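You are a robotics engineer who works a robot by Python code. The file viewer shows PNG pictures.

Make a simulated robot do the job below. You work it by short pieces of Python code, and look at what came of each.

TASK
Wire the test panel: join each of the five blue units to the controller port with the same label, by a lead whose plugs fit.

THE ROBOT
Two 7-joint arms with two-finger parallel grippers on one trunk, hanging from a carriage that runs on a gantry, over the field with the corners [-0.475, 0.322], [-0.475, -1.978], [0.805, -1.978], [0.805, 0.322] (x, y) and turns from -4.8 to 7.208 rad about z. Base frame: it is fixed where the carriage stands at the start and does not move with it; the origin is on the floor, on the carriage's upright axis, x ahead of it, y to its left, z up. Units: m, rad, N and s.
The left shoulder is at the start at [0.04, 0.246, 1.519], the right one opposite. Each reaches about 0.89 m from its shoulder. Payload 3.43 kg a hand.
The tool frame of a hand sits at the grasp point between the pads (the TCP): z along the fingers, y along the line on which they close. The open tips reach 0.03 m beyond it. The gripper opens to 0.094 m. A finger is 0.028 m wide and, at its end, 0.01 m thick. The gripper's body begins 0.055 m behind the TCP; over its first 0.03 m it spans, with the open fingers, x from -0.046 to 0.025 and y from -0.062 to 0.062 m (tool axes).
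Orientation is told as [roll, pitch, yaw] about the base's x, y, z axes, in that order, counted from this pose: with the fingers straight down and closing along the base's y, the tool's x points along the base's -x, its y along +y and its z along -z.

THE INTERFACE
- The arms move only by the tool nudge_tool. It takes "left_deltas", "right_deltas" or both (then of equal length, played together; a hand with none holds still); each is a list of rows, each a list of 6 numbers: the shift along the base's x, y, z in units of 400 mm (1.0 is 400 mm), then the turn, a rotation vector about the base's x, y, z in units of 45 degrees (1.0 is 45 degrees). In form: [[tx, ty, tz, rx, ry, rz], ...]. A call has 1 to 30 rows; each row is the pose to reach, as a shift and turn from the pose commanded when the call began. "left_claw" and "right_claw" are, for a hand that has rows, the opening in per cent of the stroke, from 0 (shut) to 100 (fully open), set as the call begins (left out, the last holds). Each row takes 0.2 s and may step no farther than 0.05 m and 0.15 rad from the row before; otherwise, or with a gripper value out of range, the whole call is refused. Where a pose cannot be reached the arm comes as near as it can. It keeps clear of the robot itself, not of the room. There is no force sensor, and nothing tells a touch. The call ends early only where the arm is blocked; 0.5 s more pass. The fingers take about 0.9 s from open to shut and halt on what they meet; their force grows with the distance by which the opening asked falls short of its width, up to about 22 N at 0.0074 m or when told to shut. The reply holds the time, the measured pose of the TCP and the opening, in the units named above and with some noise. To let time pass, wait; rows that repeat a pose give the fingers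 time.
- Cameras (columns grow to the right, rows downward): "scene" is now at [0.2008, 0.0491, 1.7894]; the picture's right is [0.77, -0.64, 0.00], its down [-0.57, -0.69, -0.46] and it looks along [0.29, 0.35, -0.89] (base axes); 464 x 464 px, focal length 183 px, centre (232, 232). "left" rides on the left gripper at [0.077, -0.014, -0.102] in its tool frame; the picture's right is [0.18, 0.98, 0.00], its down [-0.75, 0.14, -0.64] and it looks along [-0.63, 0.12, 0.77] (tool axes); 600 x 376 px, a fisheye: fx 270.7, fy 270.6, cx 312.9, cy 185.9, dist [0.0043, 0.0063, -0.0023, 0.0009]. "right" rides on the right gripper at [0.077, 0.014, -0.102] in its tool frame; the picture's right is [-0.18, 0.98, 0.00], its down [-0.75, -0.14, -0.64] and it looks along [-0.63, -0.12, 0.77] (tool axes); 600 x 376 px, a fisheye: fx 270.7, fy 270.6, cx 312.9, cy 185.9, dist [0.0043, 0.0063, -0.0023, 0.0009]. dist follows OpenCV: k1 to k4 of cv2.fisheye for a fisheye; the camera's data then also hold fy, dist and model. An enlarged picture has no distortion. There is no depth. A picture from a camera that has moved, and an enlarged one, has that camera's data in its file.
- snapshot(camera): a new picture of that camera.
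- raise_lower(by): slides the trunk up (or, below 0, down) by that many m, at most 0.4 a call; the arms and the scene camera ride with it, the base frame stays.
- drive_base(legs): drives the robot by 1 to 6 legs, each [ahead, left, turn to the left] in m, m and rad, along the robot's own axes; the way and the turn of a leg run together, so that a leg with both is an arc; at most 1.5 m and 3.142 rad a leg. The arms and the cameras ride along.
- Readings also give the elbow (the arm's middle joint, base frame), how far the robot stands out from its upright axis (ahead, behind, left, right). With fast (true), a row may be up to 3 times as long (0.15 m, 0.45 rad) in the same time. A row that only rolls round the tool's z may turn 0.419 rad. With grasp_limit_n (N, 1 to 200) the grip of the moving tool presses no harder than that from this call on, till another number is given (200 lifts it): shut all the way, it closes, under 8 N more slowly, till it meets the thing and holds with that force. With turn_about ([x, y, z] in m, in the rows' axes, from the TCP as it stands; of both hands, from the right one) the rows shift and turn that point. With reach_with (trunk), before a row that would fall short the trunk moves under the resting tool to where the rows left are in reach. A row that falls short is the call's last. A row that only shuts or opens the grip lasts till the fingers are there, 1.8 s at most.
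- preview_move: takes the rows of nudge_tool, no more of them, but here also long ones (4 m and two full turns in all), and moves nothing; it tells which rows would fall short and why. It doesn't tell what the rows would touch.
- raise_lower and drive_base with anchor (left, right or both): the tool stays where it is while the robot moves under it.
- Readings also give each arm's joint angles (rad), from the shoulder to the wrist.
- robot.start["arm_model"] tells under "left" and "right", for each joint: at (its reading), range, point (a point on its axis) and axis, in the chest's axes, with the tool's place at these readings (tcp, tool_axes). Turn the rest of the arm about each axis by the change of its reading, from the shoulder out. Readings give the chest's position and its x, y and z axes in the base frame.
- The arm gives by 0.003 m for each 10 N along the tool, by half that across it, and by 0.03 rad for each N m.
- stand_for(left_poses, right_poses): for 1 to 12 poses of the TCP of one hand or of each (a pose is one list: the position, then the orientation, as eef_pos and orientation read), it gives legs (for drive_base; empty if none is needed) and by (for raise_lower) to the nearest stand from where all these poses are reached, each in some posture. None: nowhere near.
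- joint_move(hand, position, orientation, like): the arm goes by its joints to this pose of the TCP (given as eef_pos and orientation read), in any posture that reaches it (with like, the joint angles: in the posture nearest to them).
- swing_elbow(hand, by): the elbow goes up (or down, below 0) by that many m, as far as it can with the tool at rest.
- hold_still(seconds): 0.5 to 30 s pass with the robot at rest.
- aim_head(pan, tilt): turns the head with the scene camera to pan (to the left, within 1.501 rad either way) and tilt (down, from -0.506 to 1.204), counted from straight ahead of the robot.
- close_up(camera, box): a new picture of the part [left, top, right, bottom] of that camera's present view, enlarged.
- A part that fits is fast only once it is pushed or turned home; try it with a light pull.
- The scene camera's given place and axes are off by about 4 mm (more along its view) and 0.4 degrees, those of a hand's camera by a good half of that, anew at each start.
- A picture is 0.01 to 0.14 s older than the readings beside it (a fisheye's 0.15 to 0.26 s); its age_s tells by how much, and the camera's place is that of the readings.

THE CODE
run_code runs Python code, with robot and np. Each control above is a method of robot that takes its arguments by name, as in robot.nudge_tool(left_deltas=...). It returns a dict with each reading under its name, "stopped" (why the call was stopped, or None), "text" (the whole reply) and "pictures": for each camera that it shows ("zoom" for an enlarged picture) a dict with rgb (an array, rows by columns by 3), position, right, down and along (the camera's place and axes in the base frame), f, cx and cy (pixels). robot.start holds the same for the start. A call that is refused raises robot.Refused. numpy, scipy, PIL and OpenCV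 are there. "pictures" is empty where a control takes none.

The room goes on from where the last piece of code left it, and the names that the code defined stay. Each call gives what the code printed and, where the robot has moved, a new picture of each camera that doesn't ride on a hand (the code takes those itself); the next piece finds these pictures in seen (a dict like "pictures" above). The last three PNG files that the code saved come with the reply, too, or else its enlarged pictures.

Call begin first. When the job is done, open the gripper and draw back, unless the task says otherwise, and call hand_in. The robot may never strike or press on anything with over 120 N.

Request:
begin()

```text
The code runs in /workdir/runs/start0.
time_s: 0.0
left_eef_pos: [0.297, 0.4458, 1.1133]
left_orientation: [0.0, 0.0, 0.0]
left_finger_gap: 0.0942
left_joint angles: [-0.182, 1.438, -0.209, 2.075, -1.286, -0.3, 2.033]
left_elbow: [0.0598, 0.5805, 1.4639]
right_eef_pos: [0.4626, 0.0386, 1.1553]
right_orientation: [0.0, -0.001, 0.001]
right_finger_gap: 0.0939
right_joint angles: [0.401, -0.176, -0.661, 1.571, 0.271, -2.009, 0.428]
right_elbow: [0.1904, -0.1681, 1.2237]
trunk travel left (down, up): [-0.752, 0.029]
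robot x, y, heading: [0.0001, -0.0002, 0.003]
stands out: [0.513, 0.094, 0.655, 0.313]
chest position: [-0.0008, -0.0009, 1.5203]
chest axes: [[1.0, 0.0, 0.0], [0.0, 1.0, 0.0], [0.0, 0.0, 1.0]]
head pan, tilt: [0.88, 1.098]
at 0 s; pictures: scene
```

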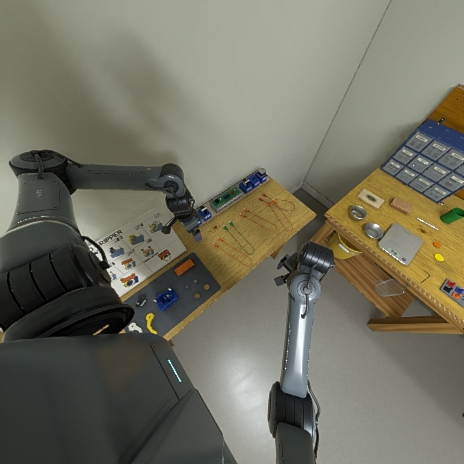

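```python
import json
print(robot.start.keys())
for k,v in robot.start.items():
    if k not in('pictures','text'): print(k, v)
p=robot.start['pictures']['scene']
print({k:v for k,v in p.items() if k!='rgb'})
r=robot.close_up(camera='scene',box=[180,150,320,290])
print(r['text'])
print({k:v for k,v in r['pictures']['zoom'].items() if k!='rgb'}, r['pictures']['zoom']['rgb'].shape)
```

```text
dict_keys(['stopped', 'text', 'time_s', 'left_eef_pos', 'left_orientation', 'left_finger_gap', 'left_joint angles', 'left_elbow', 'right_eef_pos', 'right_orientation', 'right_finger_gap', 'right_joint angles', 'right_elbow', 'trunk travel left (down, up)', 'robot x, y, heading', 'stands out', 'chest position', 'chest axes', 'head pan, tilt', 'pictures', 'arm_model'])
stopped None
time_s 0.0
left_eef_pos [0.297, 0.4458, 1.1133]
left_orientation [0.0, 0.0, 0.0]
left_finger_gap 0.0942
left_joint angles [-0.182, 1.438, -0.209, 2.075, -1.286, -0.3, 2.033]
left_elbow [0.0598, 0.5805, 1.4639]
right_eef_pos [0.4626, 0.0386, 1.1553]
right_orientation [0.0, -0.001, 0.001]
right_finger_gap 0.0939
right_joint angles [0.401, -0.176, -0.661, 1.571, 0.271, -2.009, 0.428]
right_elbow [0.1904, -0.1681, 1.2237]
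trunk travel left (down, up) [-0.752, 0.029]
robot x, y, heading [0.0001, -0.0002, 0.003]
stands out [0.513, 0.094, 0.655, 0.313]
chest position [-0.0008, -0.0009, 1.5203]
chest axes [[1.0, 0.0, 0.0], [0.0, 1.0, 0.0], [0.0, 0.0, 1.0]]
head pan, tilt [0.88, 1.098]
arm_model {'left': {'at': [-0.18134, 1.43815, -0.20857, 2.07467, -1.28578, -0.30089, 2.03296], 'range': [[-1.15192, 2.96706], [-0.40143, 2.56563], [-2.56563, 2.56563], [0.03491, 2.51327], [-1.46608, 1.46608], [-2.00713, 2.00713], [-3.00197, 3.00197]], 'point': [[0.04, 0.1732, 0.0], [0.04, 0.2462, 0.0], [0.0376, 0.3469, -0.0132], [0.0609, 0.5811, -0.0559], [0.3068, 0.4657, -0.1412], [0.2964, 0.4449, -0.2158], [0.2964, 0.4449, -0.2708]], 'axis': [[0.0, -1.0, 0.0], [0.9836, 0.0, -0.1804], [0.0238, -0.9912, 0.1301], [-0.3786, -0.1294, -0.9165], [-0.4258, -0.8548, 0.2965], [-0.8951, 0.4459, 0.0001], [0.0001, 0.0001, 1.0]], 'slides': [False, False, False, False, False, False, False], 'tcp': [0.2964, 0.4449, -0.4058], 'tool_axes': [[-1.0, 0.0001, 0.0001], [0.0001, 1.0, -0.0001], [-0.0001, -0.0001, -1.0]]}, 'right': {'at': [0.40195, -0.1768, -0.66235, 1.57097, 0.27018, -2.00818, 0.4283], 'range': [[-1.15192, 2.96706], [-0.40143, 2.56563], [-2.56563, 2.56563], [0.03491, 2.51327], [-1.46608, 1.46608], [-2.00713, 2.00713], [-3.00197, 3.00197]], 'point': [[0.04, -0.1732, 0.0], [0.04, -0.2462, 0.0], [0.0791, -0.2283, -0.0921], [0.1919, -0.1677, -0.2942], [0.3973, 0.0092, -0.2069], [0.4617, 0.0386, -0.1738], [0.4617, 0.0386, -0.2288]], 'axis': [[0.0, -1.0, 0.0], [-0.9203, 0.0, -0.3913], [0.3852, 0.1758, -0.9059], [0.6202, -0.7763, 0.113], [0.3853, 0.176, -0.9058], [0.4153, -0.9097, -0.0001], [0.0, 0.0, -1.0]], 'slides': [False, False, False, False, False, False, False], 'tcp': [0.4617, 0.0386, -0.3638], 'tool_axes': [[-1.0, 0.0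, 0.0], [0.0, 1.0, 0.0], [0.0, 0.0, -1.0]]}}
{'position': array([0.2008, 0.0491, 1.7894]), 'right': array([ 0.7701, -0.6379,  0.    ]), 'down': array([-0.5678, -0.6854, -0.4559]), 'along': array([ 0.2908,  0.3511, -0.89  ]), 'f': 182.6, 'cx': 232.0, 'cy': 232.0, 'age_s': 0.022}
3.31 times; it has an f, cx and cy of its own
{'position': array([0.2008, 0.0491, 1.7894]), 'right': array([ 0.7701, -0.6379,  0.    ]), 'down': array([-0.5678, -0.6854, -0.4559]), 'along': array([ 0.2908,  0.3511, -0.89  ]), 'f': 605.1, 'cx': 172.3, 'cy': 271.8, 'age_s': 0.022} (464, 464, 3)
at 0 s; pictures: 002_zoom.png
```

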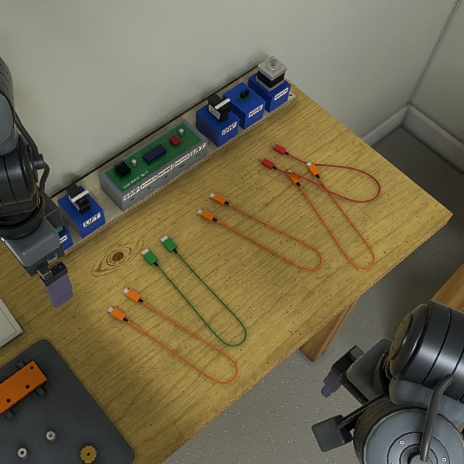

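```python
from PIL import Image
import cv2
def save(im,name,scale=1):
    I=Image.fromarray(np.asarray(im).astype(np.uint8))
    if scale!=1: I=I.resize((int(I.width*scale),int(I.height*scale)),Image.LANCZOS)
    I.save(name)
def ray(p,u,v):
    if p.get('model') and 'fish' in str(p.get('model')):
        K=np.array([[p['f'],0,p['cx']],[0,p['fy'],p['cy']],[0,0,1.]])
        x=cv2.fisheye.undistortPoints(np.array([[[u,v]]],float),K,np.array(p['dist'],float))[0,0]
    else:
        x=[(u-p['cx'])/p['f'],(v-p['cy'])/p.get('fy',p['f'])]
    d=np.array(p['right'])*x[0]+np.array(p['down'])*x[1]+np.array(p['along'])
    return np.array(p['position']),d/np.linalg.norm(d)
def onz(p,u,v,z):
    o,d=ray(p,u,v); return o+d*(z-o[2])/d[2]
pz=r['pictures']['zoom']
for z in (0.75,0.85):
  for n,(u,v) in dict(corner=(452,215),back=(275,60),ctrl=(160,180),lift=(85,215),green=(150,257),front=(190,430)).items(): print(z,n,onz(pz,u,v,z).round(3))
r1=robot.close_up(camera='scene',box=[190,170,250,230]); save(r1['pictures']['zoom']['rgb'],'a.png',2)
r1=robot.close_up(camera='scene',box=[225,160,285,220]); save(r1['pictures']['zoom']['rgb'],'b.png',2)
r1=robot.snapshot(camera='left'); save(r1['pictures']['left']['rgb'],'c.png',2)
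print({k:v for k,v in r1['pictures']['left'].items() if k!='rgb'})
```

```text
0.75 corner [1.06  0.197 0.75 ]
0.75 back [1.083 0.736 0.75 ]
0.75 ctrl [0.658 0.642 0.75 ]
0.75 lift [0.487 0.672 0.75 ]
0.75 green [0.528 0.512 0.75 ]
0.75 front [0.371 0.207 0.75 ]
0.85 corner [0.977 0.183 0.85 ]
0.85 back [0.999 0.67  0.85 ]
0.85 ctrl [0.614 0.585 0.85 ]
0.85 lift [0.459 0.612 0.85 ]
0.85 green [0.496 0.467 0.85 ]
0.85 front [0.354 0.192 0.85 ]
{'position': array([0.2195, 0.4303, 1.2155]), 'right': array([-1.839e-01,  9.829e-01, -5.000e-04]), 'down': array([0.7536, 0.1413, 0.642 ]), 'along': array([ 0.6311,  0.1178, -0.7667]), 'f': 270.7, 'cx': 312.9, 'cy': 185.9, 'fy': 270.6, 'dist': array([ 0.0043,  0.0063, -0.0023,  0.0009]), 'model': 'fisheye', 'age_s': 0.186}
at 0 s; pictures: a.png, b.png, c.png
```

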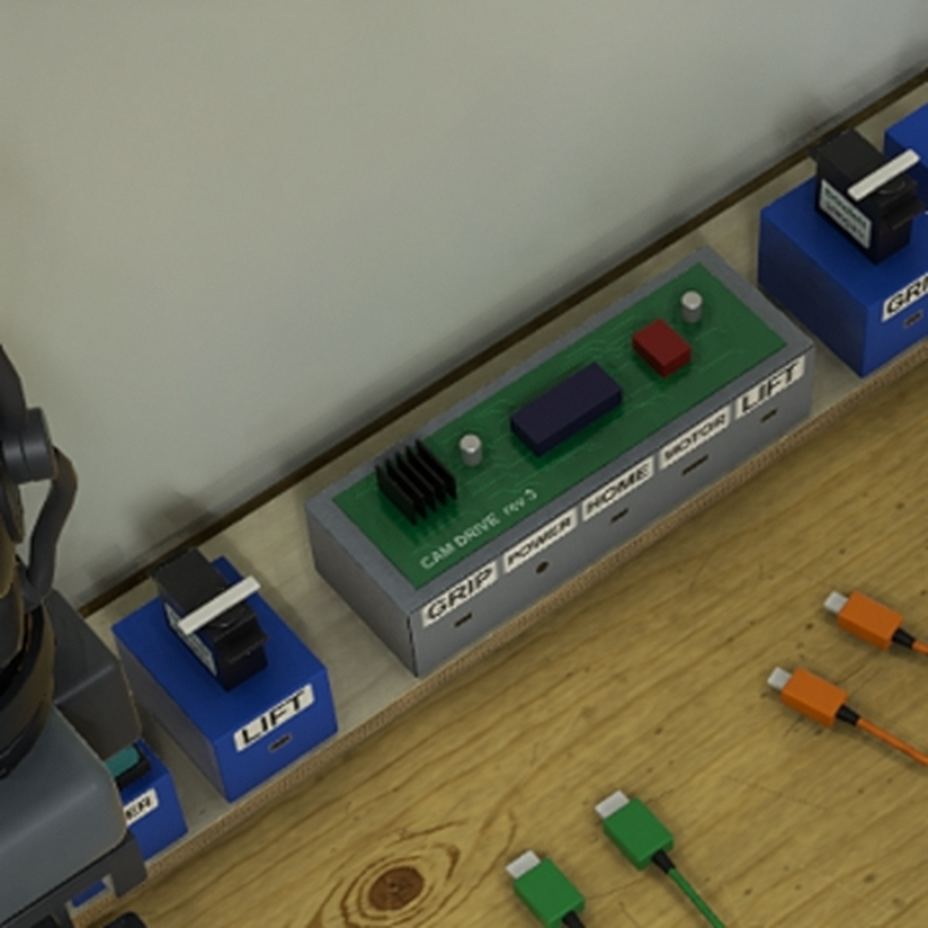

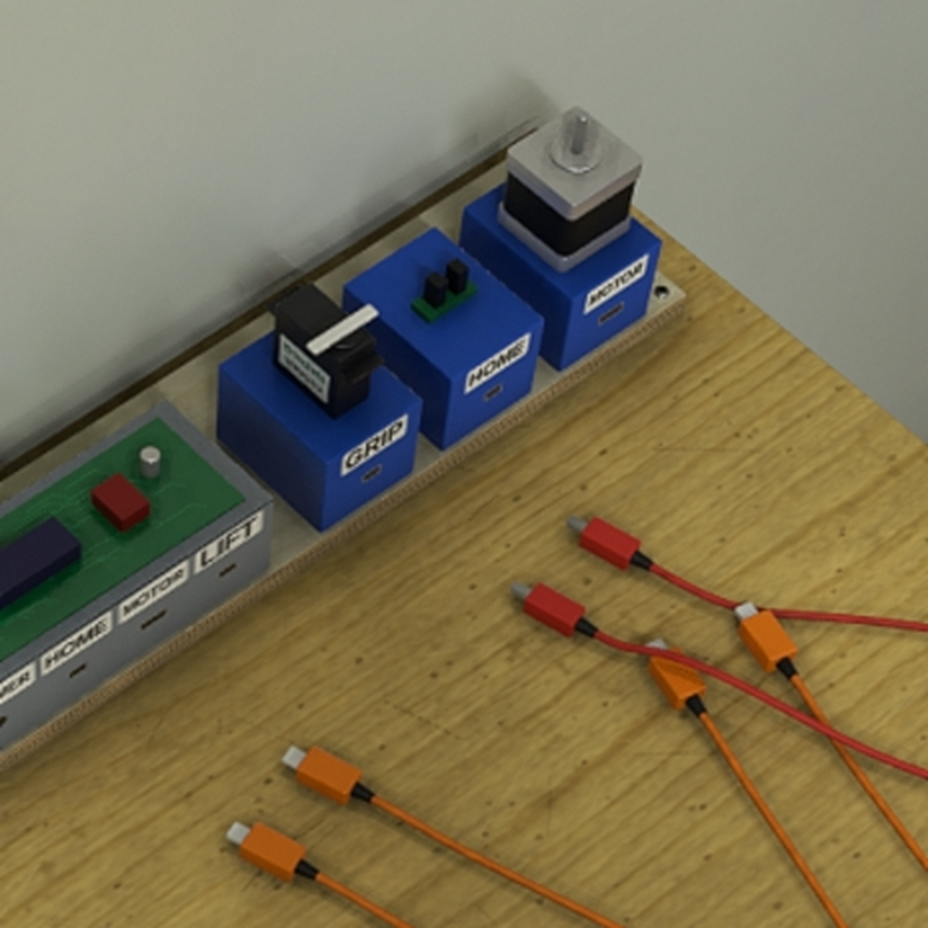

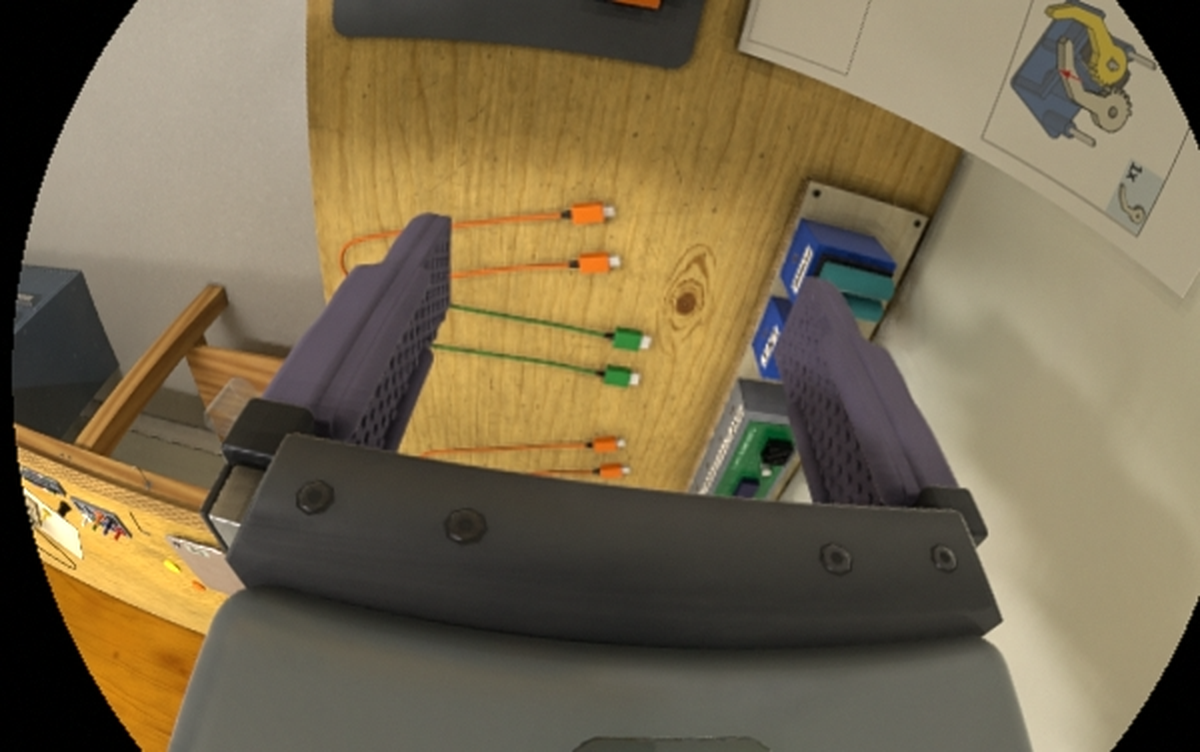

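```python
def show(r):
    for k in ('stopped','time_s','left_eef_pos','left_orientation','left_finger_gap','right_eef_pos','right_orientation','right_finger_gap','robot x, y, heading','chest position'):
        if k in r: print(k, r[k])
r=robot.drive_base(legs=[[0.1,-0.25,0],[0,0,np.pi/2]]); print(r['text'])
r=robot.aim_head(pan=-0.5,tilt=0.9); show(r)
```

```text
time_s: 5.7
left_eef_pos: [-0.3415, 0.0572, 1.113]
left_orientation: [-0.002, -0.001, 1.556]
left_finger_gap: 0.0942
left_joint angles: [-0.182, 1.438, -0.208, 2.075, -1.285, -0.3, 2.033]
left_elbow: [-0.4823, -0.1769, 1.4615]
right_eef_pos: [0.0681, 0.215, 1.1543]
right_orientation: [0.0, 0.002, 1.555]
right_finger_gap: 0.0939
right_joint angles: [0.401, -0.176, -0.663, 1.571, 0.271, -2.009, 0.429]
right_elbow: [0.271, -0.0592, 1.2262]
trunk travel left (down, up): [-0.752, 0.029]
robot x, y, heading: [0.1021, -0.2456, 1.556]
stands out: [0.513, 0.094, 0.655, 0.313]
chest position: [0.0991, -0.2476, 1.5199]
chest axes: [[0.0162, 0.9999, 0.0001], [-0.9999, 0.0162, -0.0001], [-0.0001, -0.0001, 1.0]]
head pan, tilt: [0.88, 1.098]
stopped None
time_s 7.6
left_eef_pos [-0.3418, 0.0569, 1.113]
left_orientation [-0.002, -0.001, 1.556]
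left_finger_gap 0.0942
right_eef_pos [0.0679, 0.2149, 1.1543]
right_orientation [0.0, 0.002, 1.555]
right_finger_gap 0.0939
robot x, y, heading [0.102, -0.2456, 1.556]
chest position [0.099, -0.2477, 1.5199]
at 8 s; pictures: scene
```

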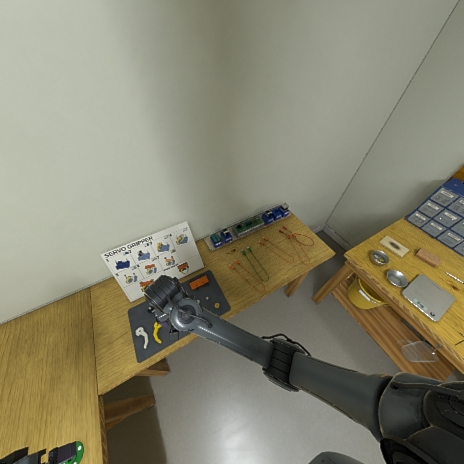

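```python
r1=robot.close_up(camera='scene',box=[200,175,320,295]); A=r1['pictures']['zoom']; save(A['rgb'],'a.png',2)
r=robot.drive_base(legs=[[0.15,-0.58,0.015]]); show(r)
r=robot.aim_head(pan=0,tilt=1.0); show(r)
print({k:v for k,v in r['pictures']['scene'].items() if k!='rgb'})
r1=robot.close_up(camera='scene',box=[152,130,312,290]); B=r1['pictures']['zoom']; save(B['rgb'],'b.png',2)
```

```text
stopped None
time_s 11.1
left_eef_pos [0.2418, 0.1965, 1.1133]
left_orientation [0.0, -0.001, 1.569]
left_finger_gap 0.0942
right_eef_pos [0.6473, 0.3613, 1.1542]
right_orientation [0.0, -0.001, 1.57]
right_finger_gap 0.0939
robot x, y, heading [0.6864, -0.098, 1.57]
chest position [0.686, -0.1022, 1.5191]
stopped None
time_s 12.4
left_eef_pos [0.2418, 0.1951, 1.113]
left_orientation [0.0, -0.001, 1.569]
left_finger_gap 0.0942
right_eef_pos [0.6481, 0.3609, 1.1553]
right_orientation [0.0, -0.001, 1.57]
right_finger_gap 0.0939
robot x, y, heading [0.6867, -0.0979, 1.57]
chest position [0.6865, -0.1021, 1.5191]
Traceback (most recent call last):
  File "code4", line 5, in <module>
    print({k:v for k,v in r['pictures']['scene'].items() if k!='rgb'})
                          ~~~~~~~~~~~~~^^^^^^^^^
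KeyError: 'scene'
at 12 s; pictures: scene, a.png
```

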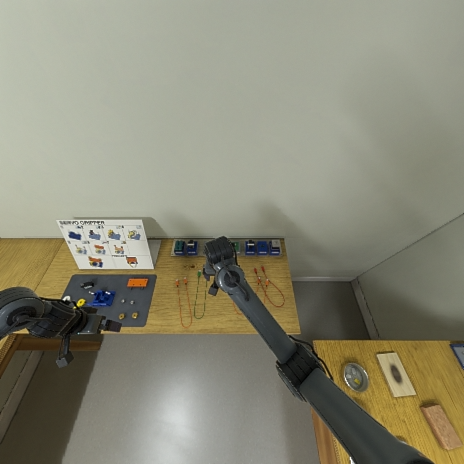

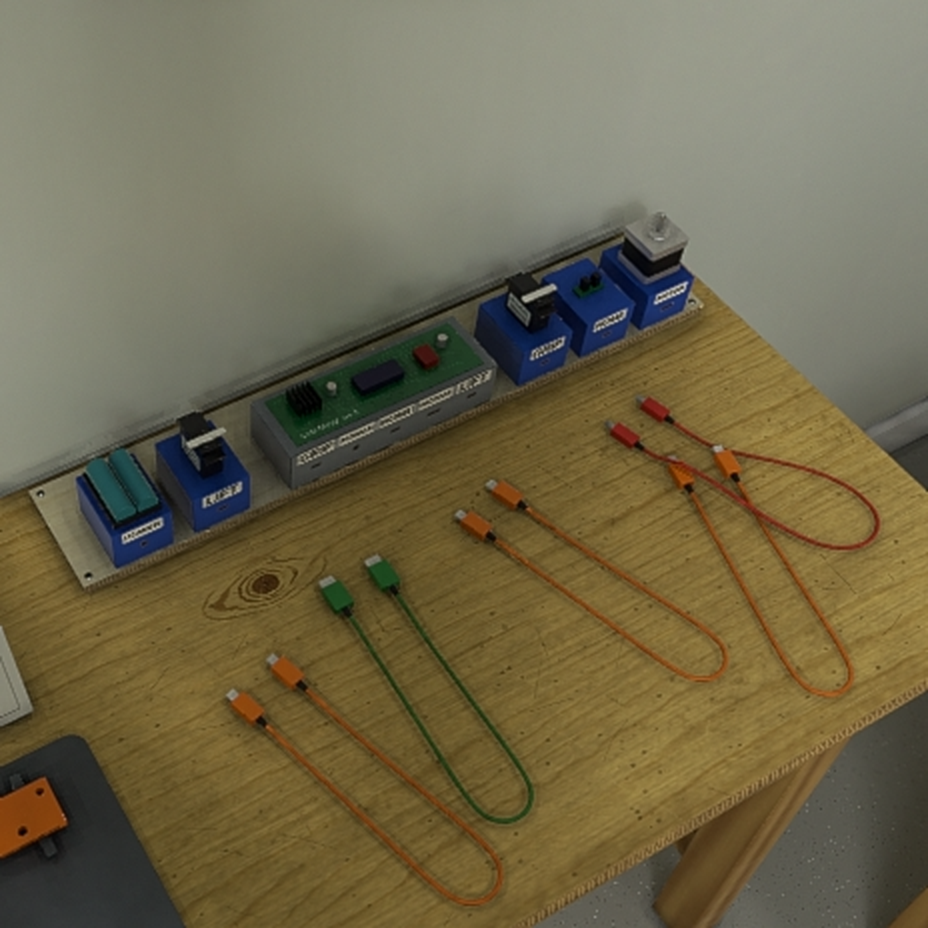

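```python
from scipy.spatial.transform import Rotation as Rot
R0=np.diag([-1.,1,-1])
def Rof(o): return Rot.from_euler('xyz',o).as_matrix()@R0
def Oof(R): return Rot.from_matrix(R@R0.T).as_euler('xyz')
last={'r':r}
def state():
    r=robot.hold_still(seconds=0.5); last['r']=r; return r
def pose(h,r=None):
    r=r or last['r']; return np.array(r[h+'_eef_pos']),Rof(r[h+'_orientation'])
def rows_for(dp,dr,step=0.03,astep=0.1,hold=0):
    dp=np.array(dp,float);dr=np.array(dr,float)
    n=int(max(1,np.ceil(np.linalg.norm(dp)/step-1e-9),np.ceil(np.linalg.norm(dr)/astep-1e-9)))
    rows=[list(np.r_[dp*(i/n)/0.4,dr*(i/n)/(np.pi/4)]) for i in range(1,n+1)]
    return rows+[rows[-1]]*hold
def nudge(h,dp=(0,0,0),dr=(0,0,0),claw=None,step=0.03,astep=0.1,hold=0,**kw):
    dp=np.array(dp,float);dr=np.array(dr,float)
    n=len(rows_for(dp,dr,step,astep,hold)); parts=int(np.ceil(n/28))
    for i in range(parts):
        a={h+'_deltas':rows_for(dp/parts,dr/parts,step,astep,hold if i==parts-1 else 0)}
        if claw is not None: a[h+'_claw']=claw
        r=robot.nudge_tool(**a,**kw); last['r']=r
        if r['stopped']: print('STOPPED',r['stopped']); break
    return r
def goto(h,p,R=None,**kw):
    p0,Rc=pose(h)
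    dr=np.zeros(3) if R is None else Rot.from_matrix(R@Rc.T).as_rotvec()
    return nudge(h,np.array(p)-p0,dr,**kw)
def rep(h):
    r=last['r']; print(h,r[h+'_eef_pos'],r[h+'_orientation'],r[h+'_finger_gap'],'J',r[h+'_joint angles'],'elb',r[h+'_elbow'],'t',r['time_s'])
state()
r=goto('right',[0.98,0.2,1.15]); print(r['text']); print(r['pictures'].keys())
S=robot.snapshot(camera='scene')['pictures']['scene']
print({k:v for k,v in S.items() if k!='rgb'})
r1=robot.close_up(camera='scene',box=[162,210,302,350]); B=r1['pictures']['zoom']; save(B['rgb'],'b.png',2)
```

```text
time_s: 13.4
left_eef_pos: [0.2421, 0.1949, 1.1128]
left_orientation: [0.0, -0.001, 1.569]
left_finger_gap: 0.0942
left_joint angles: [-0.182, 1.436, -0.209, 2.073, -1.286, -0.302, 2.032]
left_elbow: [0.1043, -0.0412, 1.4614]
right_eef_pos: [0.651, 0.3588, 1.1554]
right_orientation: [0.0, -0.001, 1.572]
right_finger_gap: 0.0939
right_joint angles: [0.382, -0.178, -0.639, 1.59, 0.215, -2.009, 0.459]
right_elbow: [0.8565, 0.0856, 1.2226]
right hand out of reach, approached as far as the arm can: row 1 (row 1: the arm would meet the robot's body; short by 0.024 m and 0.0 rad)
right joints allow a turn about the tool's z of: [2.618, 0.0]
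trunk travel left (down, up): [-0.752, 0.029]
robot x, y, heading: [0.6867, -0.0979, 1.57]
stands out: [0.511, 0.094, 0.655, 0.313]
chest position: [0.6858, -0.1018, 1.5208]
chest axes: [[0.0012, 1.0, -0.0002], [-1.0, 0.0012, -0.0002], [-0.0002, 0.0002, 1.0]]
head pan, tilt: [-0.002, 1.0]
dict_keys([])
{'position': array([0.6866, 0.1292, 1.7965]), 'right': array([ 1.0e+00, -2.3e-03,  2.0e-04]), 'down': array([-0.0019, -0.8416, -0.5401]), 'along': array([ 0.0014,  0.5401, -0.8416]), 'f': 182.6, 'cx': 232.0, 'cy': 232.0, 'age_s': 0.037}
at 13 s; pictures: scene, b.png
```

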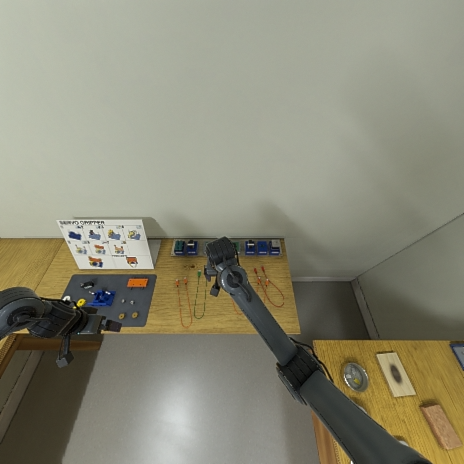

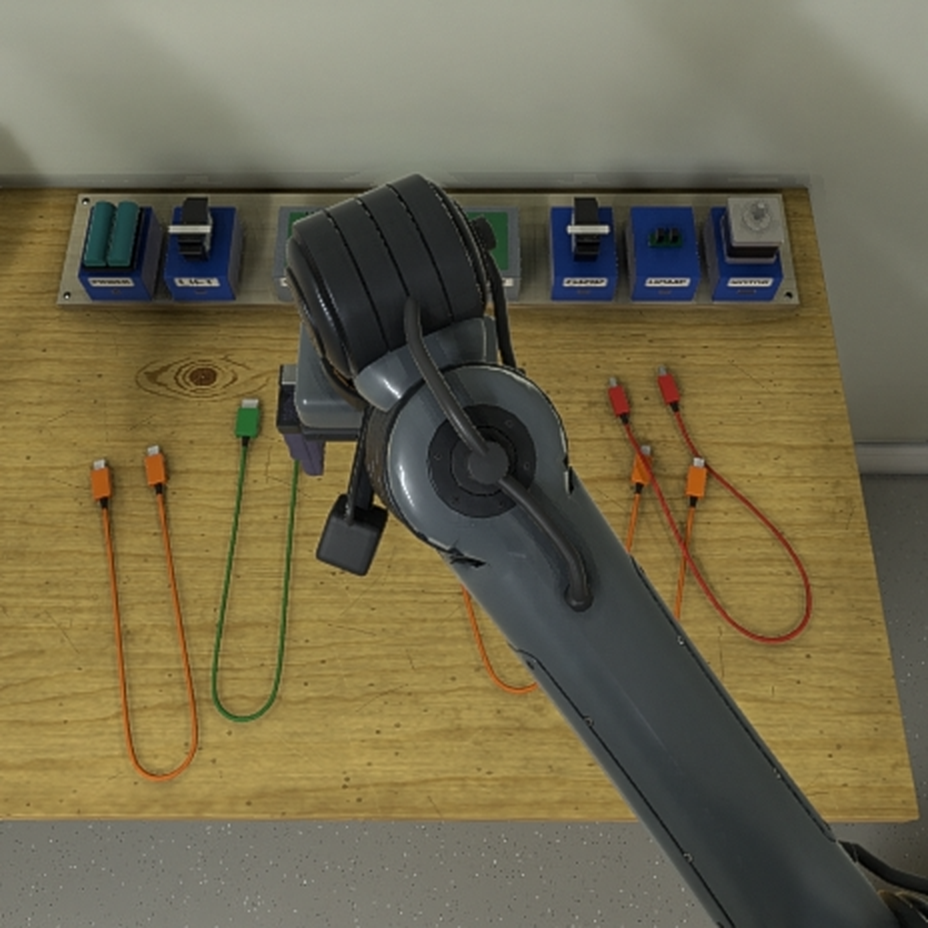

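```python
def tri(obs):
    M=np.zeros((3,3));b=np.zeros(3);rs=[]
    for p,u,v in obs:
        o,d=ray(p,u,v);P=np.eye(3)-np.outer(d,d);M+=P;b+=P@o;rs.append((o,P))
    x=np.linalg.solve(M,b);return x,[round(float(np.linalg.norm(P@(x-o))),4) for o,P in rs]
for n,a,b in [('knot',(263,584),(202,377)),('screwFL',(88,576),(67,295)),('screwFR',(695,303),(789,294)),('screwBL',(40,493),(86,203)),('shaft',(660,215),(760,208)),('or1',(244,707),(101,484)),('gr',(336,598),(247,421)),('red',(653,408),(668,392)),('portPOWER',(143,543),(115,291)),('portMOTOR',(670,311),(747,292))]:
    x,e=tri([(A,a[0]/2,a[1]/2),(B,b[0]/2,b[1]/2)]);print(n,x.round(4),e)
AM=robot.start['arm_model']
def fk(h,q,all=False):
    m=AM[h];R=np.eye(3);t=np.zeros(3);pts=[]
    for i in range(7):
        a=np.array(m['axis'][i]);a=a/np.linalg.norm(a);p=np.array(m['point'][i])
        pts.append(R@p+t)
        Ri=Rot.from_rotvec(a*(q[i]-m['at'][i])).as_matrix()
        t=R@(p-Ri@p)+t;R=R@Ri
    P=R@np.array(m['tcp'])+t;RR=R@np.array(m['tool_axes']).T
    return (P,RR,pts) if all else (P,RR)
def chest(r=None):
    r=r or last['r'];return np.array(r['chest position']),np.array(r['chest axes']).T
c,C=chest()
for h in('left','right'):
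    P,RR=fk(h,last['r'][h+'_joint angles']);print(C@P+c,last['r'][h+'_eef_pos'],Oof(C@RR))
from scipy.optimize import least_squares
def ik(h,p,R,c,C,q0,w=0.02):
    rg=np.array(AM[h]['range']);mid=rg.mean(1);half=(rg[:,1]-rg[:,0])/2
    pl=C.T@(np.array(p)-c);Rl=C.T@R
    def f(q):
        P,RR=fk(h,q);return np.r_[(P-pl)*10,Rot.from_matrix(RR@Rl.T).as_rotvec()*3,w*((q-mid)/half)**3]
    s=least_squares(f,np.clip(q0,rg[:,0]+1e-3,rg[:,1]-1e-3),bounds=(rg[:,0],rg[:,1]))
    P,RR,pts=fk(h,s.x,True)
    return s.x,np.linalg.norm(s.fun[:6]),np.min(np.minimum(s.x-rg[:,0],rg[:,1]-s.x)),C@pts[3]+c
```

```text
knot [0.4623 0.5242 0.812 ] [0.0008, 0.0008]
screwFL [0.3371 0.5959 0.8239] [0.0013, 0.0013]
screwFR [0.9753 0.5912 0.8267] [0.004, 0.004]
screwBL [0.3378 0.6911 0.824 ] [0.0, 0.0]
shaft [0.9317 0.6231 0.9303] [0.0005, 0.0005]
or1 [0.3917 0.4304 0.8175] [0.0003, 0.0003]
gr [0.506  0.4819 0.8165] [0.002, 0.002]
red [0.8606 0.5078 0.8198] [0.0003, 0.0003]
portPOWER [0.3857 0.5892 0.8454] [0.0013, 0.0013]
portMOTOR [0.9344 0.5851 0.8427] [0.0043, 0.0043]
[0.24131871 0.19472014 1.11401374] [0.2421, 0.1949, 1.1128] [-7.04675925e-04  1.29789880e-03  1.57033200e+00]
[0.65182208 0.35752266 1.15600768] [0.651, 0.3588, 1.1554] [-1.14247432e-04  5.21946430e-05  1.57002498e+00]
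at 13 s; pictures: none, as the robot has not moved
```

```python
def Rw(tilt=0,yaw=0):
    # fingers down, closing along base x, camera on the robot's side; tilt>0: fingers point toward the panel
    return Rot.from_euler('z',yaw).as_matrix()@Rot.from_euler('x',tilt).as_matrix()@Rof([0,0,np.pi/2])
print(Rw(0.3).round(2))
C0=np.array([[0,1,0],[-1,0,0],[0,0,1.]]).T
np.set_printoptions(precision=4,suppress=True,linewidth=160)
for bx,by,bz in [(0.5,0.0,1.45),(0.5,0.05,1.40),(0.55,0.05,1.45),(0.55,0.1,1.5),(0.686,0.05,1.45)]:
    print('stand',bx,by,bz)
    for x in (0.38,0.66,0.94):
        for y,z,t in((0.44,0.84,0.25),(0.57,0.87,0.25)):
            q,e,m,el=ik('right',[x,y,z],Rw(t),np.array([bx,by,bz]),C0,np.array([0.5,0.6,-0.3,1.3,0,-1.0,0]))
            print('  ',x,y,q.round(2),round(e,4),round(m,2),el.round(2))
```

```text
[[-0.   -1.    0.  ]
 [-0.96  0.    0.3 ]
 [-0.3   0.   -0.96]]
stand 0.5 0.0 1.45
   0.38 0.44 [ 0.53 -0.19 -1.12  0.82 -0.36 -1.08  1.45] 0.0002 0.21 [0.65 0.22 1.17]
   0.38 0.57 [ 0.76 -0.4  -0.77  0.31 -0.16 -0.91  0.97] 0.2159 0.0 [0.59 0.26 1.25]
   0.66 0.44 [ 0.23  0.42 -0.73  1.43 -0.62 -1.05  1.33] 0.0 0.82 [0.87 0.14 1.15]
   0.66 0.57 [ 0.57  0.26 -0.71  0.99 -0.72 -0.95  1.27] 0.0 0.66 [0.81 0.24 1.18]
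   0.94 0.44 [ 0.31  0.91 -0.8   1.28 -0.72 -0.45  1.38] 0.0 0.75 [1.   0.13 1.24]
   0.94 0.57 [ 0.46  0.42 -0.01  0.8  -0.7  -0.9   0.51] 0.0 0.76 [0.88 0.21 1.19]
stand 0.5 0.05 1.4
   0.38 0.44 [ 0.39 -0.08 -1.09  1.22 -0.4  -1.34  1.48] 0.0001 0.32 [0.69 0.23 1.1 ]
   0.38 0.57 [ 0.68 -0.24 -0.93  0.76 -0.54 -1.16  1.44] 0.0002 0.16 [0.64 0.31 1.16]
   0.66 0.44 [-0.    0.4  -0.5   1.74 -0.71 -1.24  1.28] 0.0001 0.76 [0.86 0.12 1.08]
   0.66 0.57 [ 0.29  0.21 -0.36  1.4  -0.8  -1.27  1.14] 0.0001 0.61 [0.81 0.21 1.09]
   0.94 0.44 [ 0.23  1.14 -0.84  1.61 -0.71 -0.46  1.59] 0.0 0.75 [1.04 0.15 1.25]
   0.94 0.57 [ 0.24  0.27  0.37  1.24 -0.85 -1.23  0.43] 0.0001 0.62 [0.85 0.2  1.09]
stand 0.55 0.05 1.45
   0.38 0.44 [ 0.47 -0.28 -1.2   0.79 -0.24 -1.12  1.44] 0.0003 0.12 [0.67 0.24 1.17]
   0.38 0.57 [ 0.69 -0.4  -0.96  0.46 -0.25 -0.98  1.22] 0.2356 0.0 [0.64 0.3  1.23]
   0.66 0.44 [ 0.18  0.41 -0.86  1.54 -0.51 -1.13  1.38] 0.0 0.81 [0.91 0.17 1.14]
   0.66 0.57 [ 0.46  0.25 -0.75  1.18 -0.71 -1.06  1.37] 0.0 0.65 [0.86 0.26 1.16]
   0.94 0.44 [ 0.13  0.93 -0.73  1.51 -0.66 -0.59  1.44] 0.0 0.8 [1.06 0.14 1.24]
   0.94 0.57 [ 0.25  0.42 -0.04  1.15 -0.81 -0.97  0.75] 0.0 0.66 [0.93 0.2  1.16]
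stand 0.55 0.1 1.5
   0.38 0.44 [ 0.39 -0.32 -1.31  0.67 -0.11 -1.02  1.42] 0.0004 0.08 [0.66 0.27 1.21]
   0.38 0.57 [ 0.59 -0.4  -1.07  0.44 -0.19 -0.91  1.26] 0.2278 0.0 [0.64 0.32 1.26]
   0.66 0.44 [ 0.12  0.43 -0.99  1.49 -0.23 -1.04  1.25] 0.0 0.83 [0.91 0.19 1.19]
   0.66 0.57 [ 0.39  0.3  -0.89  1.21 -0.55 -0.99  1.37] 0.0 0.7 [0.87 0.28 1.2 ]
   0.94 0.44 [ 0.03  0.92 -0.8   1.46 -0.46 -0.54  1.34] 0.0 1.0 [1.05 0.17 1.28]
   0.94 0.57 [ 0.29  0.7  -0.62  1.16 -0.72 -0.6   1.2 ] 0.0 0.74 [1.   0.24 1.25]
stand 0.686 0.05 1.45
   0.38 0.44 [ 0.49 -0.4  -1.3   0.73 -0.22 -1.04  1.52] 0.8034 0.0 [0.77 0.24 1.19]
   0.38 0.57 [ 0.66 -0.4  -1.14  0.62 -0.32 -0.95  1.46] 1.148 0.0 [0.77 0.29 1.22]
   0.66 0.44 [ 0.34  0.14 -1.08  1.31 -0.4  -1.2   1.46] 0.0 0.54 [0.95 0.22 1.13]
   0.66 0.57 [ 0.62 -0.02 -0.97  0.9  -0.61 -1.05  1.48] 0.0001 0.38 [0.9  0.3  1.18]
   0.94 0.44 [ 0.06  0.64 -0.63  1.6  -0.66 -0.93  1.35] 0.0 0.81 [1.12 0.13 1.17]
   0.94 0.57 [ 0.31  0.39 -0.41  1.26 -0.78 -1.01  1.12] 0.0 0.69 [1.05 0.21 1.16]
at 13 s; pictures: none, as the robot has not moved
```

```python
r=robot.drive_base(legs=[[0.14,0.25,0.0]]); last['r']=r; show(r)
c,C=chest()
q,e,m,el=ik('right',[0.68,0.42,1.1],Rw(0.25),c,C,np.array([0.2,0.5,-0.6,1.6,-0.6,-1.1,1.3]));print(q,e,m,el)
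r=robot.joint_move(hand='right',position=[0.68,0.42,1.1],orientation=list(Oof(Rw(0.25))),like=list(q)); last['r']=r; print(r['text'])
r=robot.raise_lower(by=-0.07); last['r']=r; show(r)
def snap(h): return robot.snapshot(camera=h)['pictures'][h]
def zoom(h,box): return robot.close_up(camera=h,box=[float(b) for b in box])['pictures']['zoom']
P=snap('right'); save(P['rgb'],'a.png',2)
```

```text
stopped None
time_s 15.5
left_eef_pos [-0.0072, 0.3374, 1.1131]
left_orientation [0.002, 0.0, 1.566]
left_finger_gap 0.0942
right_eef_pos [0.4042, 0.4987, 1.1555]
right_orientation [0.0, -0.001, 1.569]
right_finger_gap 0.0939
robot x, y, heading [0.4371, 0.0383, 1.572]
chest position [0.4357, 0.0389, 1.5197]
[-0.1958  0.2221 -0.2594  2.1717  0.6341 -1.7099 -0.3019] 0.00014658152163784271 0.2972579349604405 [0.7487 0.0431 1.1879]
time_s: 17.6
left_eef_pos: [-0.0075, 0.3376, 1.1131]
left_orientation: [0.002, 0.0, 1.566]
left_finger_gap: 0.0942
left_joint angles: [-0.182, 1.438, -0.209, 2.073, -1.286, -0.302, 2.032]
left_elbow: [-0.1452, 0.1048, 1.4639]
right_eef_pos: [0.6803, 0.4191, 1.0998]
right_orientation: [0.0, -0.25, 1.568]
right_finger_gap: 0.0939
right_joint angles: [-0.204, 0.206, -0.241, 2.175, 0.578, -1.707, -0.267]
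right_elbow: [0.7433, 0.0408, 1.1889]
trunk travel left (down, up): [-0.753, 0.028]
robot x, y, heading: [0.4367, 0.0386, 1.572]
stands out: [0.411, 0.094, 0.655, 0.373]
chest position: [0.4354, 0.0392, 1.5193]
chest axes: [[0.0028, 1.0, -0.0001], [-1.0, 0.0028, 0.0], [0.0, 0.0001, 1.0]]
head pan, tilt: [-0.002, 1.0]
stopped None
time_s 19.0
left_eef_pos [-0.0086, 0.3375, 1.0443]
left_orientation [0.002, 0.0, 1.566]
left_finger_gap 0.0942
right_eef_pos [0.679, 0.4194, 1.0313]
right_orientation [0.0, -0.25, 1.568]
right_finger_gap 0.0939
robot x, y, heading [0.4366, 0.0386, 1.572]
chest position [0.4362, 0.039, 1.4505]
at 19 s; pictures: scene, a.png
```

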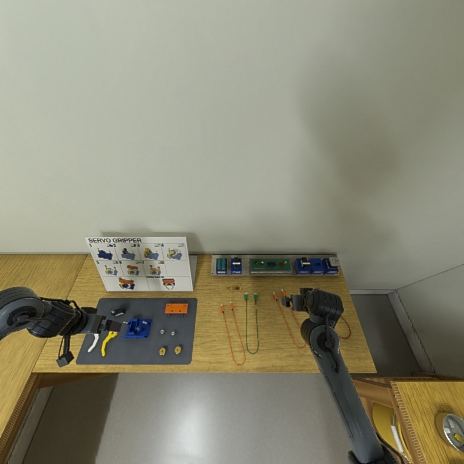

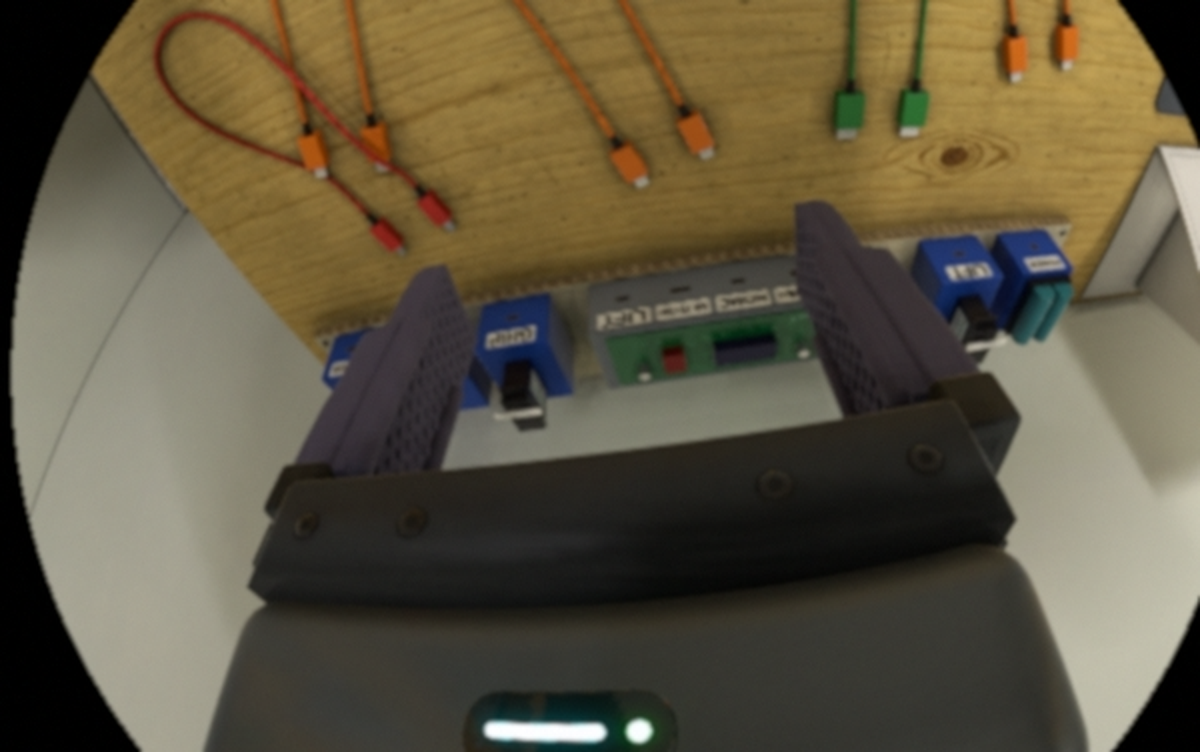

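```python
Z=zoom('right',[290,110,410,185]); print({k:v for k,v in Z.items() if k!='rgb'},Z['rgb'].shape); save(Z['rgb'][::-1,::-1],'a.png',2)
Z=zoom('right',[280,35,380,98]);save(Z['rgb'][::-1,::-1],'b.png',2)
Z=zoom('left',[250,100,370,175]);save(Z['rgb'][::-1,::-1],'c.png',2)
```

```text
{'position': array([0.6637, 0.32  , 1.1106]), 'right': array([-0.9825,  0.1803,  0.0457]), 'down': array([0.1424, 0.5712, 0.8083]), 'along': array([ 0.1195,  0.8007, -0.5869]), 'f': 1269.7, 'cx': 110.7, 'cy': 493.2, 'age_s': 0.177} (600, 600, 3)
at 19 s; pictures: a.png, b.png, c.png
```

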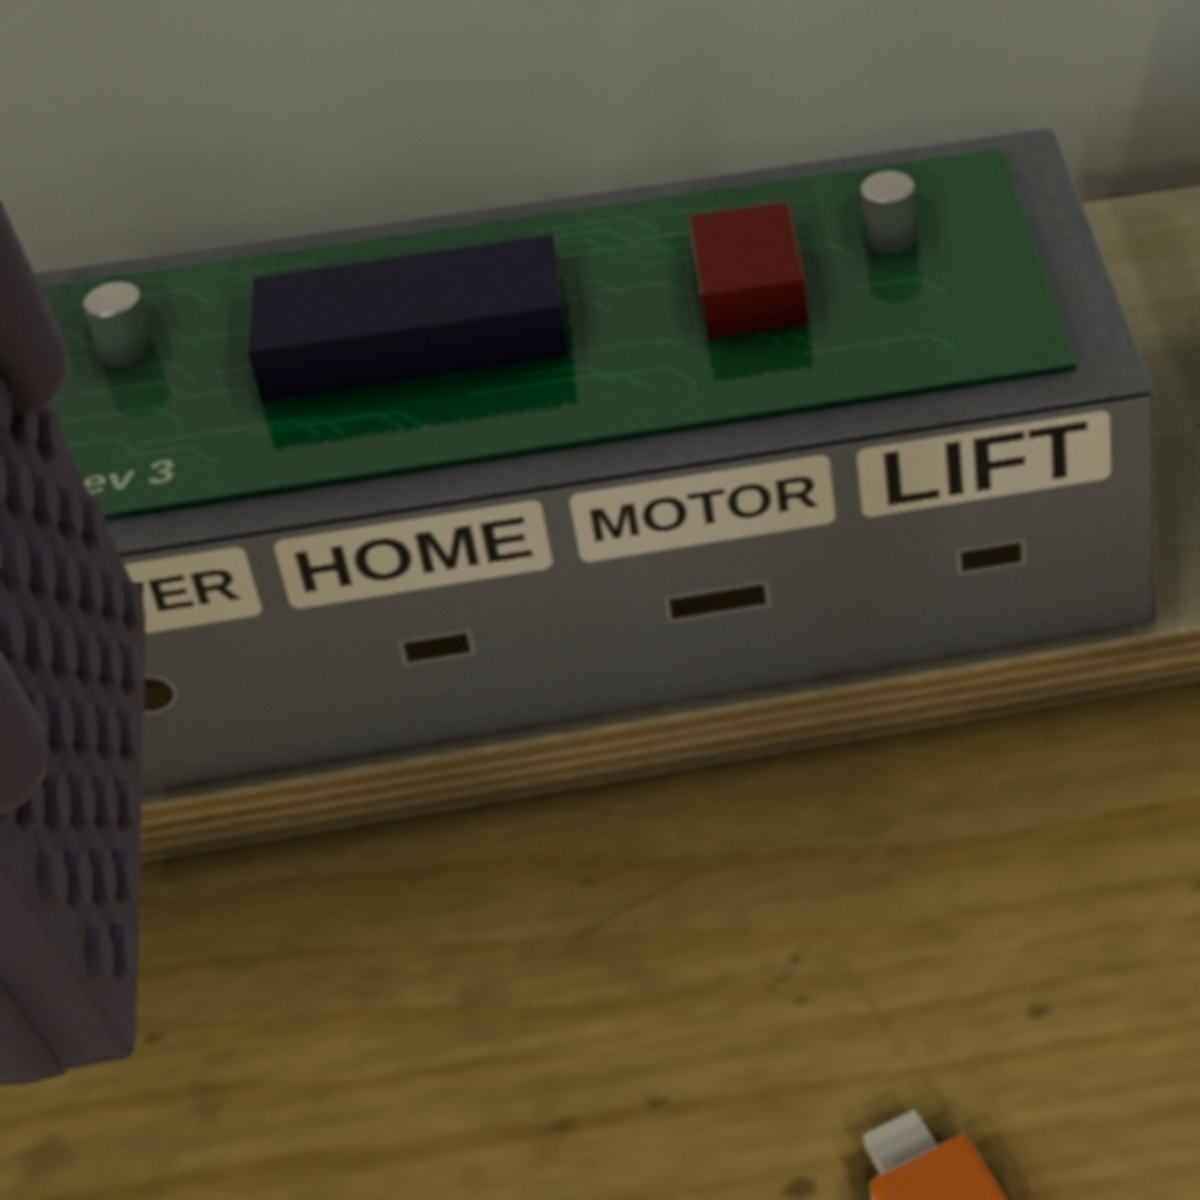

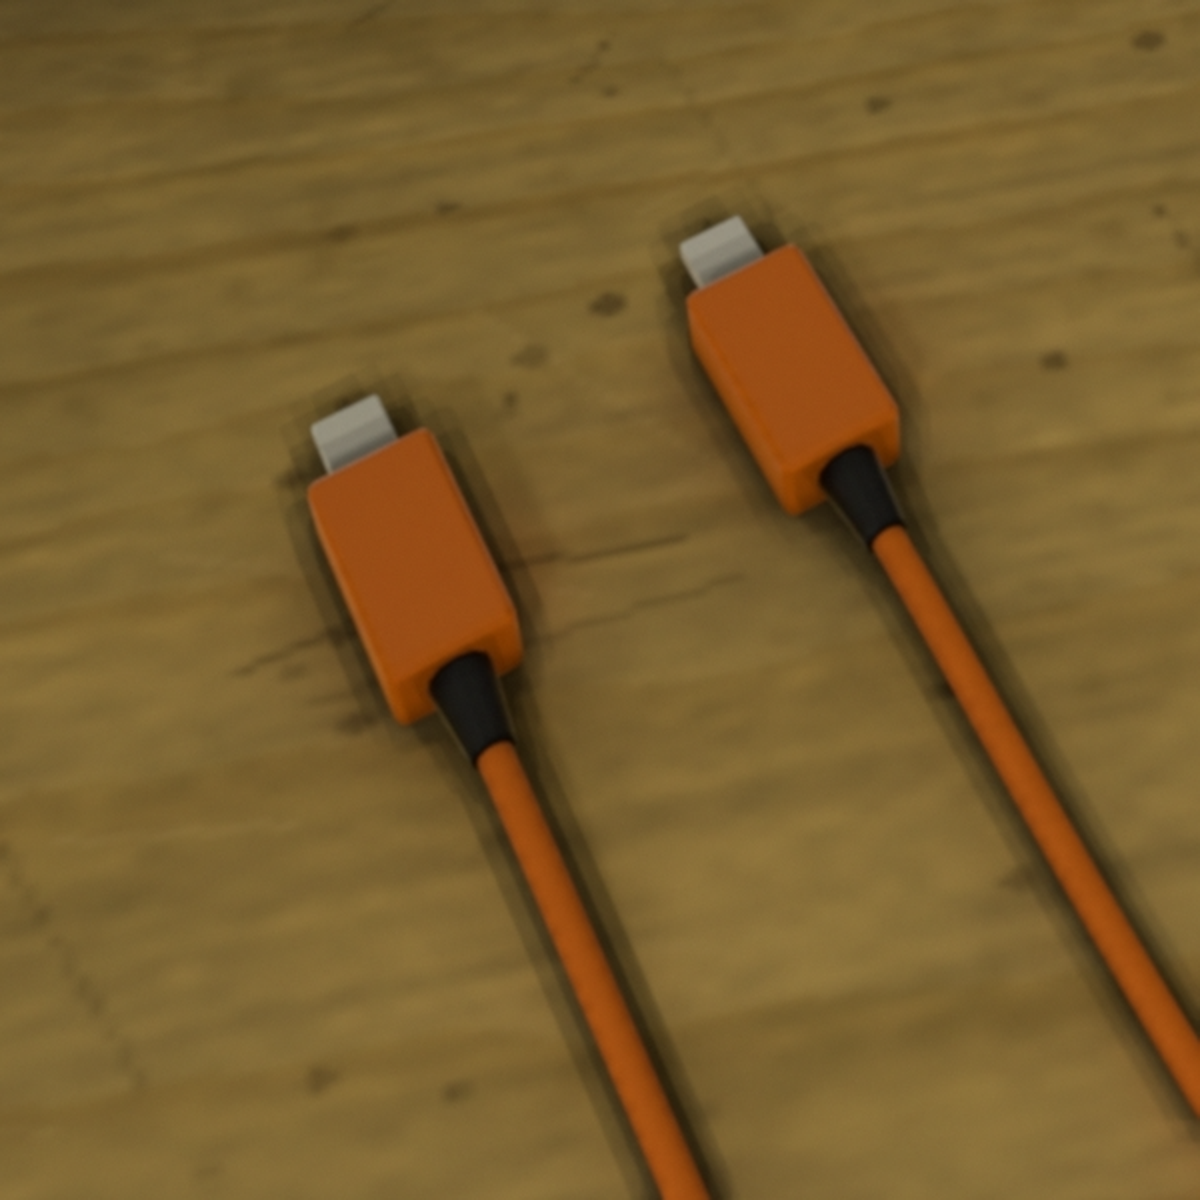

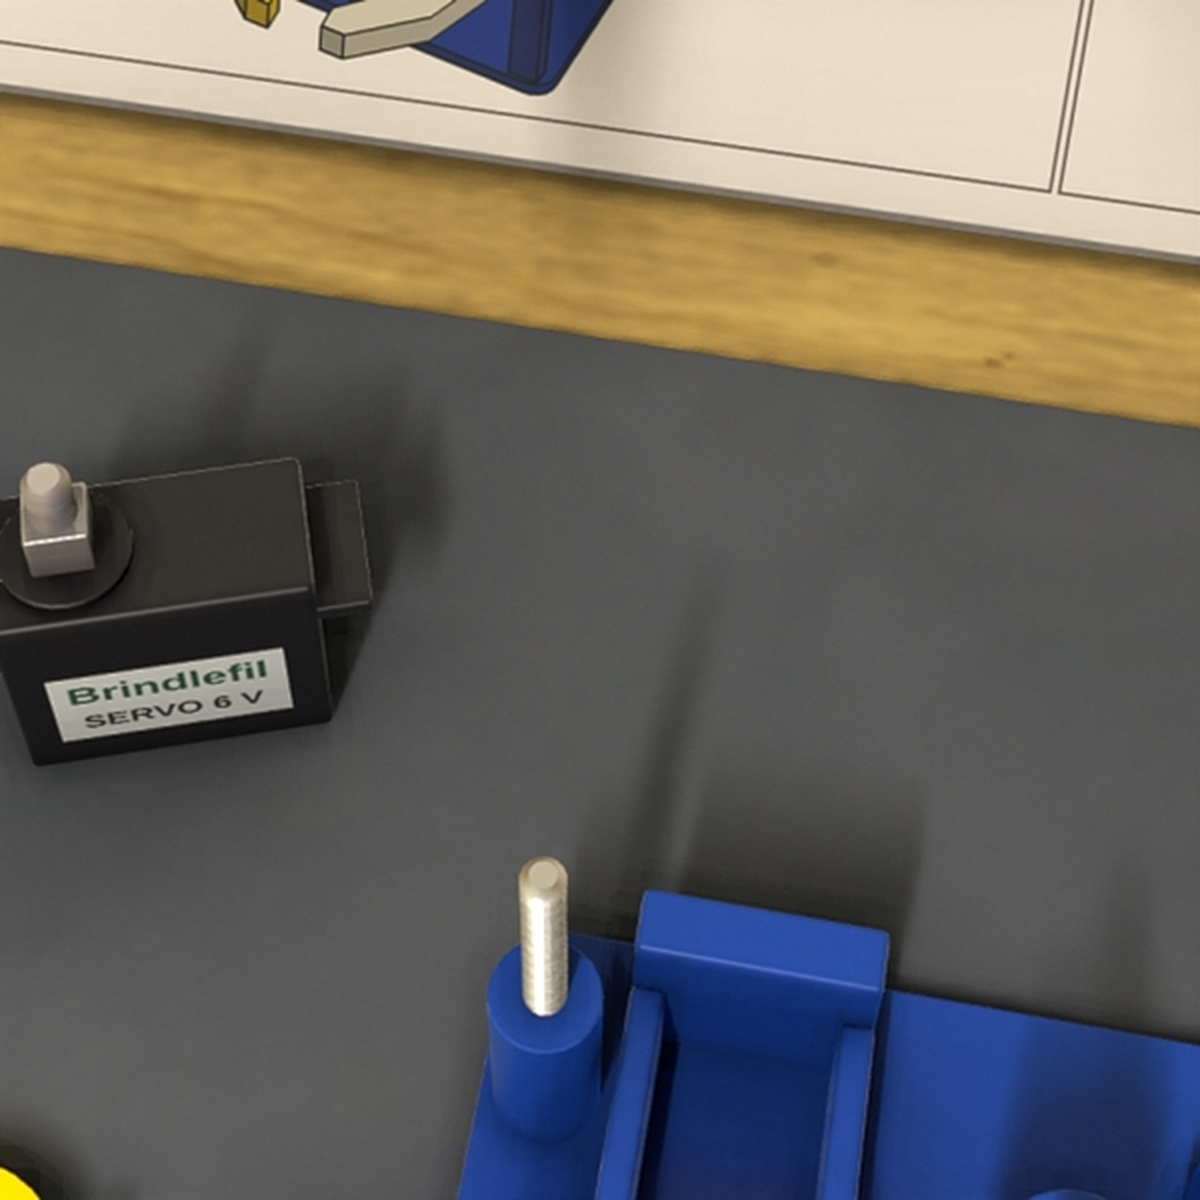

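```python
def proj(p,X):
    X=np.atleast_2d(X)-np.array(p['position'])
    x=X@np.array(p['right']);y=X@np.array(p['down']);z=X@np.array(p['along'])
    if p.get('model')=='fisheye':
        r=np.hypot(x,y);th=np.arctan2(r,z);k=p['dist']
        td=th*(1+k[0]*th**2+k[1]*th**4+k[2]*th**6+k[3]*th**8)
        return np.c_[p['cx']+p['f']*td*x/r,p['cy']+p['fy']*td*y/r]
    return np.c_[p['cx']+p['f']*x/z,p['cy']+p['f']*y/z]
def blob(Z,u,v,w=30):
    g=cv2.cvtColor(Z['rgb'],cv2.COLOR_RGB2GRAY).astype(float)
    u=int(u);v=int(v);s=g[v-w:v+w,u-w:u+w];s=cv2.GaussianBlur(s,(0,0),0.7)
    lo=s.min();hi=np.median(s);m=(s<(lo+hi)/2).astype(np.uint8)
    n,l,st,ce=cv2.connectedComponentsWithStats(m);i=1+np.argmax(st[1:,4])
    return ce[i]+[u-w,v-w]
for i in range(6):
    r=state()
    rr=robot.close_up(camera='right',box=[290,110,410,185]);Z=rr['pictures']['zoom']
    print(r['right_eef_pos'],r['right_orientation'],r['right_joint angles'],r['chest position'],Z['position'],Z['along'],blob(Z,600-359,600-301))
print(rr.keys())
```

```text
[0.6791, 0.4193, 1.031] [0.0, -0.25, 1.568] [-0.201, 0.213, -0.251, 2.173, 0.599, -1.707, -0.276] [0.4363, 0.039, 1.4505] [0.6637 0.3199 1.1103] [ 0.1196  0.8006 -0.5871] [239.2931 300.8021]
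[0.6791, 0.4193, 1.031] [0.0, -0.25, 1.568] [-0.201, 0.213, -0.251, 2.173, 0.599, -1.707, -0.276] [0.4362, 0.039, 1.4505] [0.6637 0.3199 1.1103] [ 0.1195  0.8006 -0.5871] [239. 301.]
[0.6791, 0.4194, 1.031] [0.0, -0.25, 1.568] [-0.201, 0.213, -0.251, 2.173, 0.599, -1.707, -0.276] [0.4363, 0.039, 1.4505] [0.6637 0.3199 1.1103] [ 0.1195  0.8006 -0.587 ] [238.9158 300.9821]
[0.6791, 0.4194, 1.0309] [0.0, -0.25, 1.568] [-0.201, 0.213, -0.251, 2.173, 0.599, -1.707, -0.276] [0.4362, 0.039, 1.4505] [0.6637 0.3199 1.1103] [ 0.1195  0.8006 -0.587 ] [239.229  301.0178]
[0.6791, 0.4194, 1.0309] [0.0, -0.25, 1.568] [-0.201, 0.213, -0.251, 2.173, 0.599, -1.707, -0.276] [0.4363, 0.039, 1.4505] [0.6637 0.3199 1.1103] [ 0.1195  0.8006 -0.587 ] [239.145  301.0331]
[0.6791, 0.4194, 1.0309] [0.0, -0.25, 1.568] [-0.201, 0.213, -0.251, 2.173, 0.599, -1.707, -0.276] [0.4362, 0.039, 1.4505] [0.6637 0.3199 1.1103] [ 0.1195  0.8006 -0.5871] [239.0561 301.1097]
dict_keys(['stopped', 'text', '4.69 times; it has an f, cx and cy of its own', 'pictures'])
at 22 s; pictures: scene, 033_zoom.png, 035_zoom.png, 037_zoom.png
```

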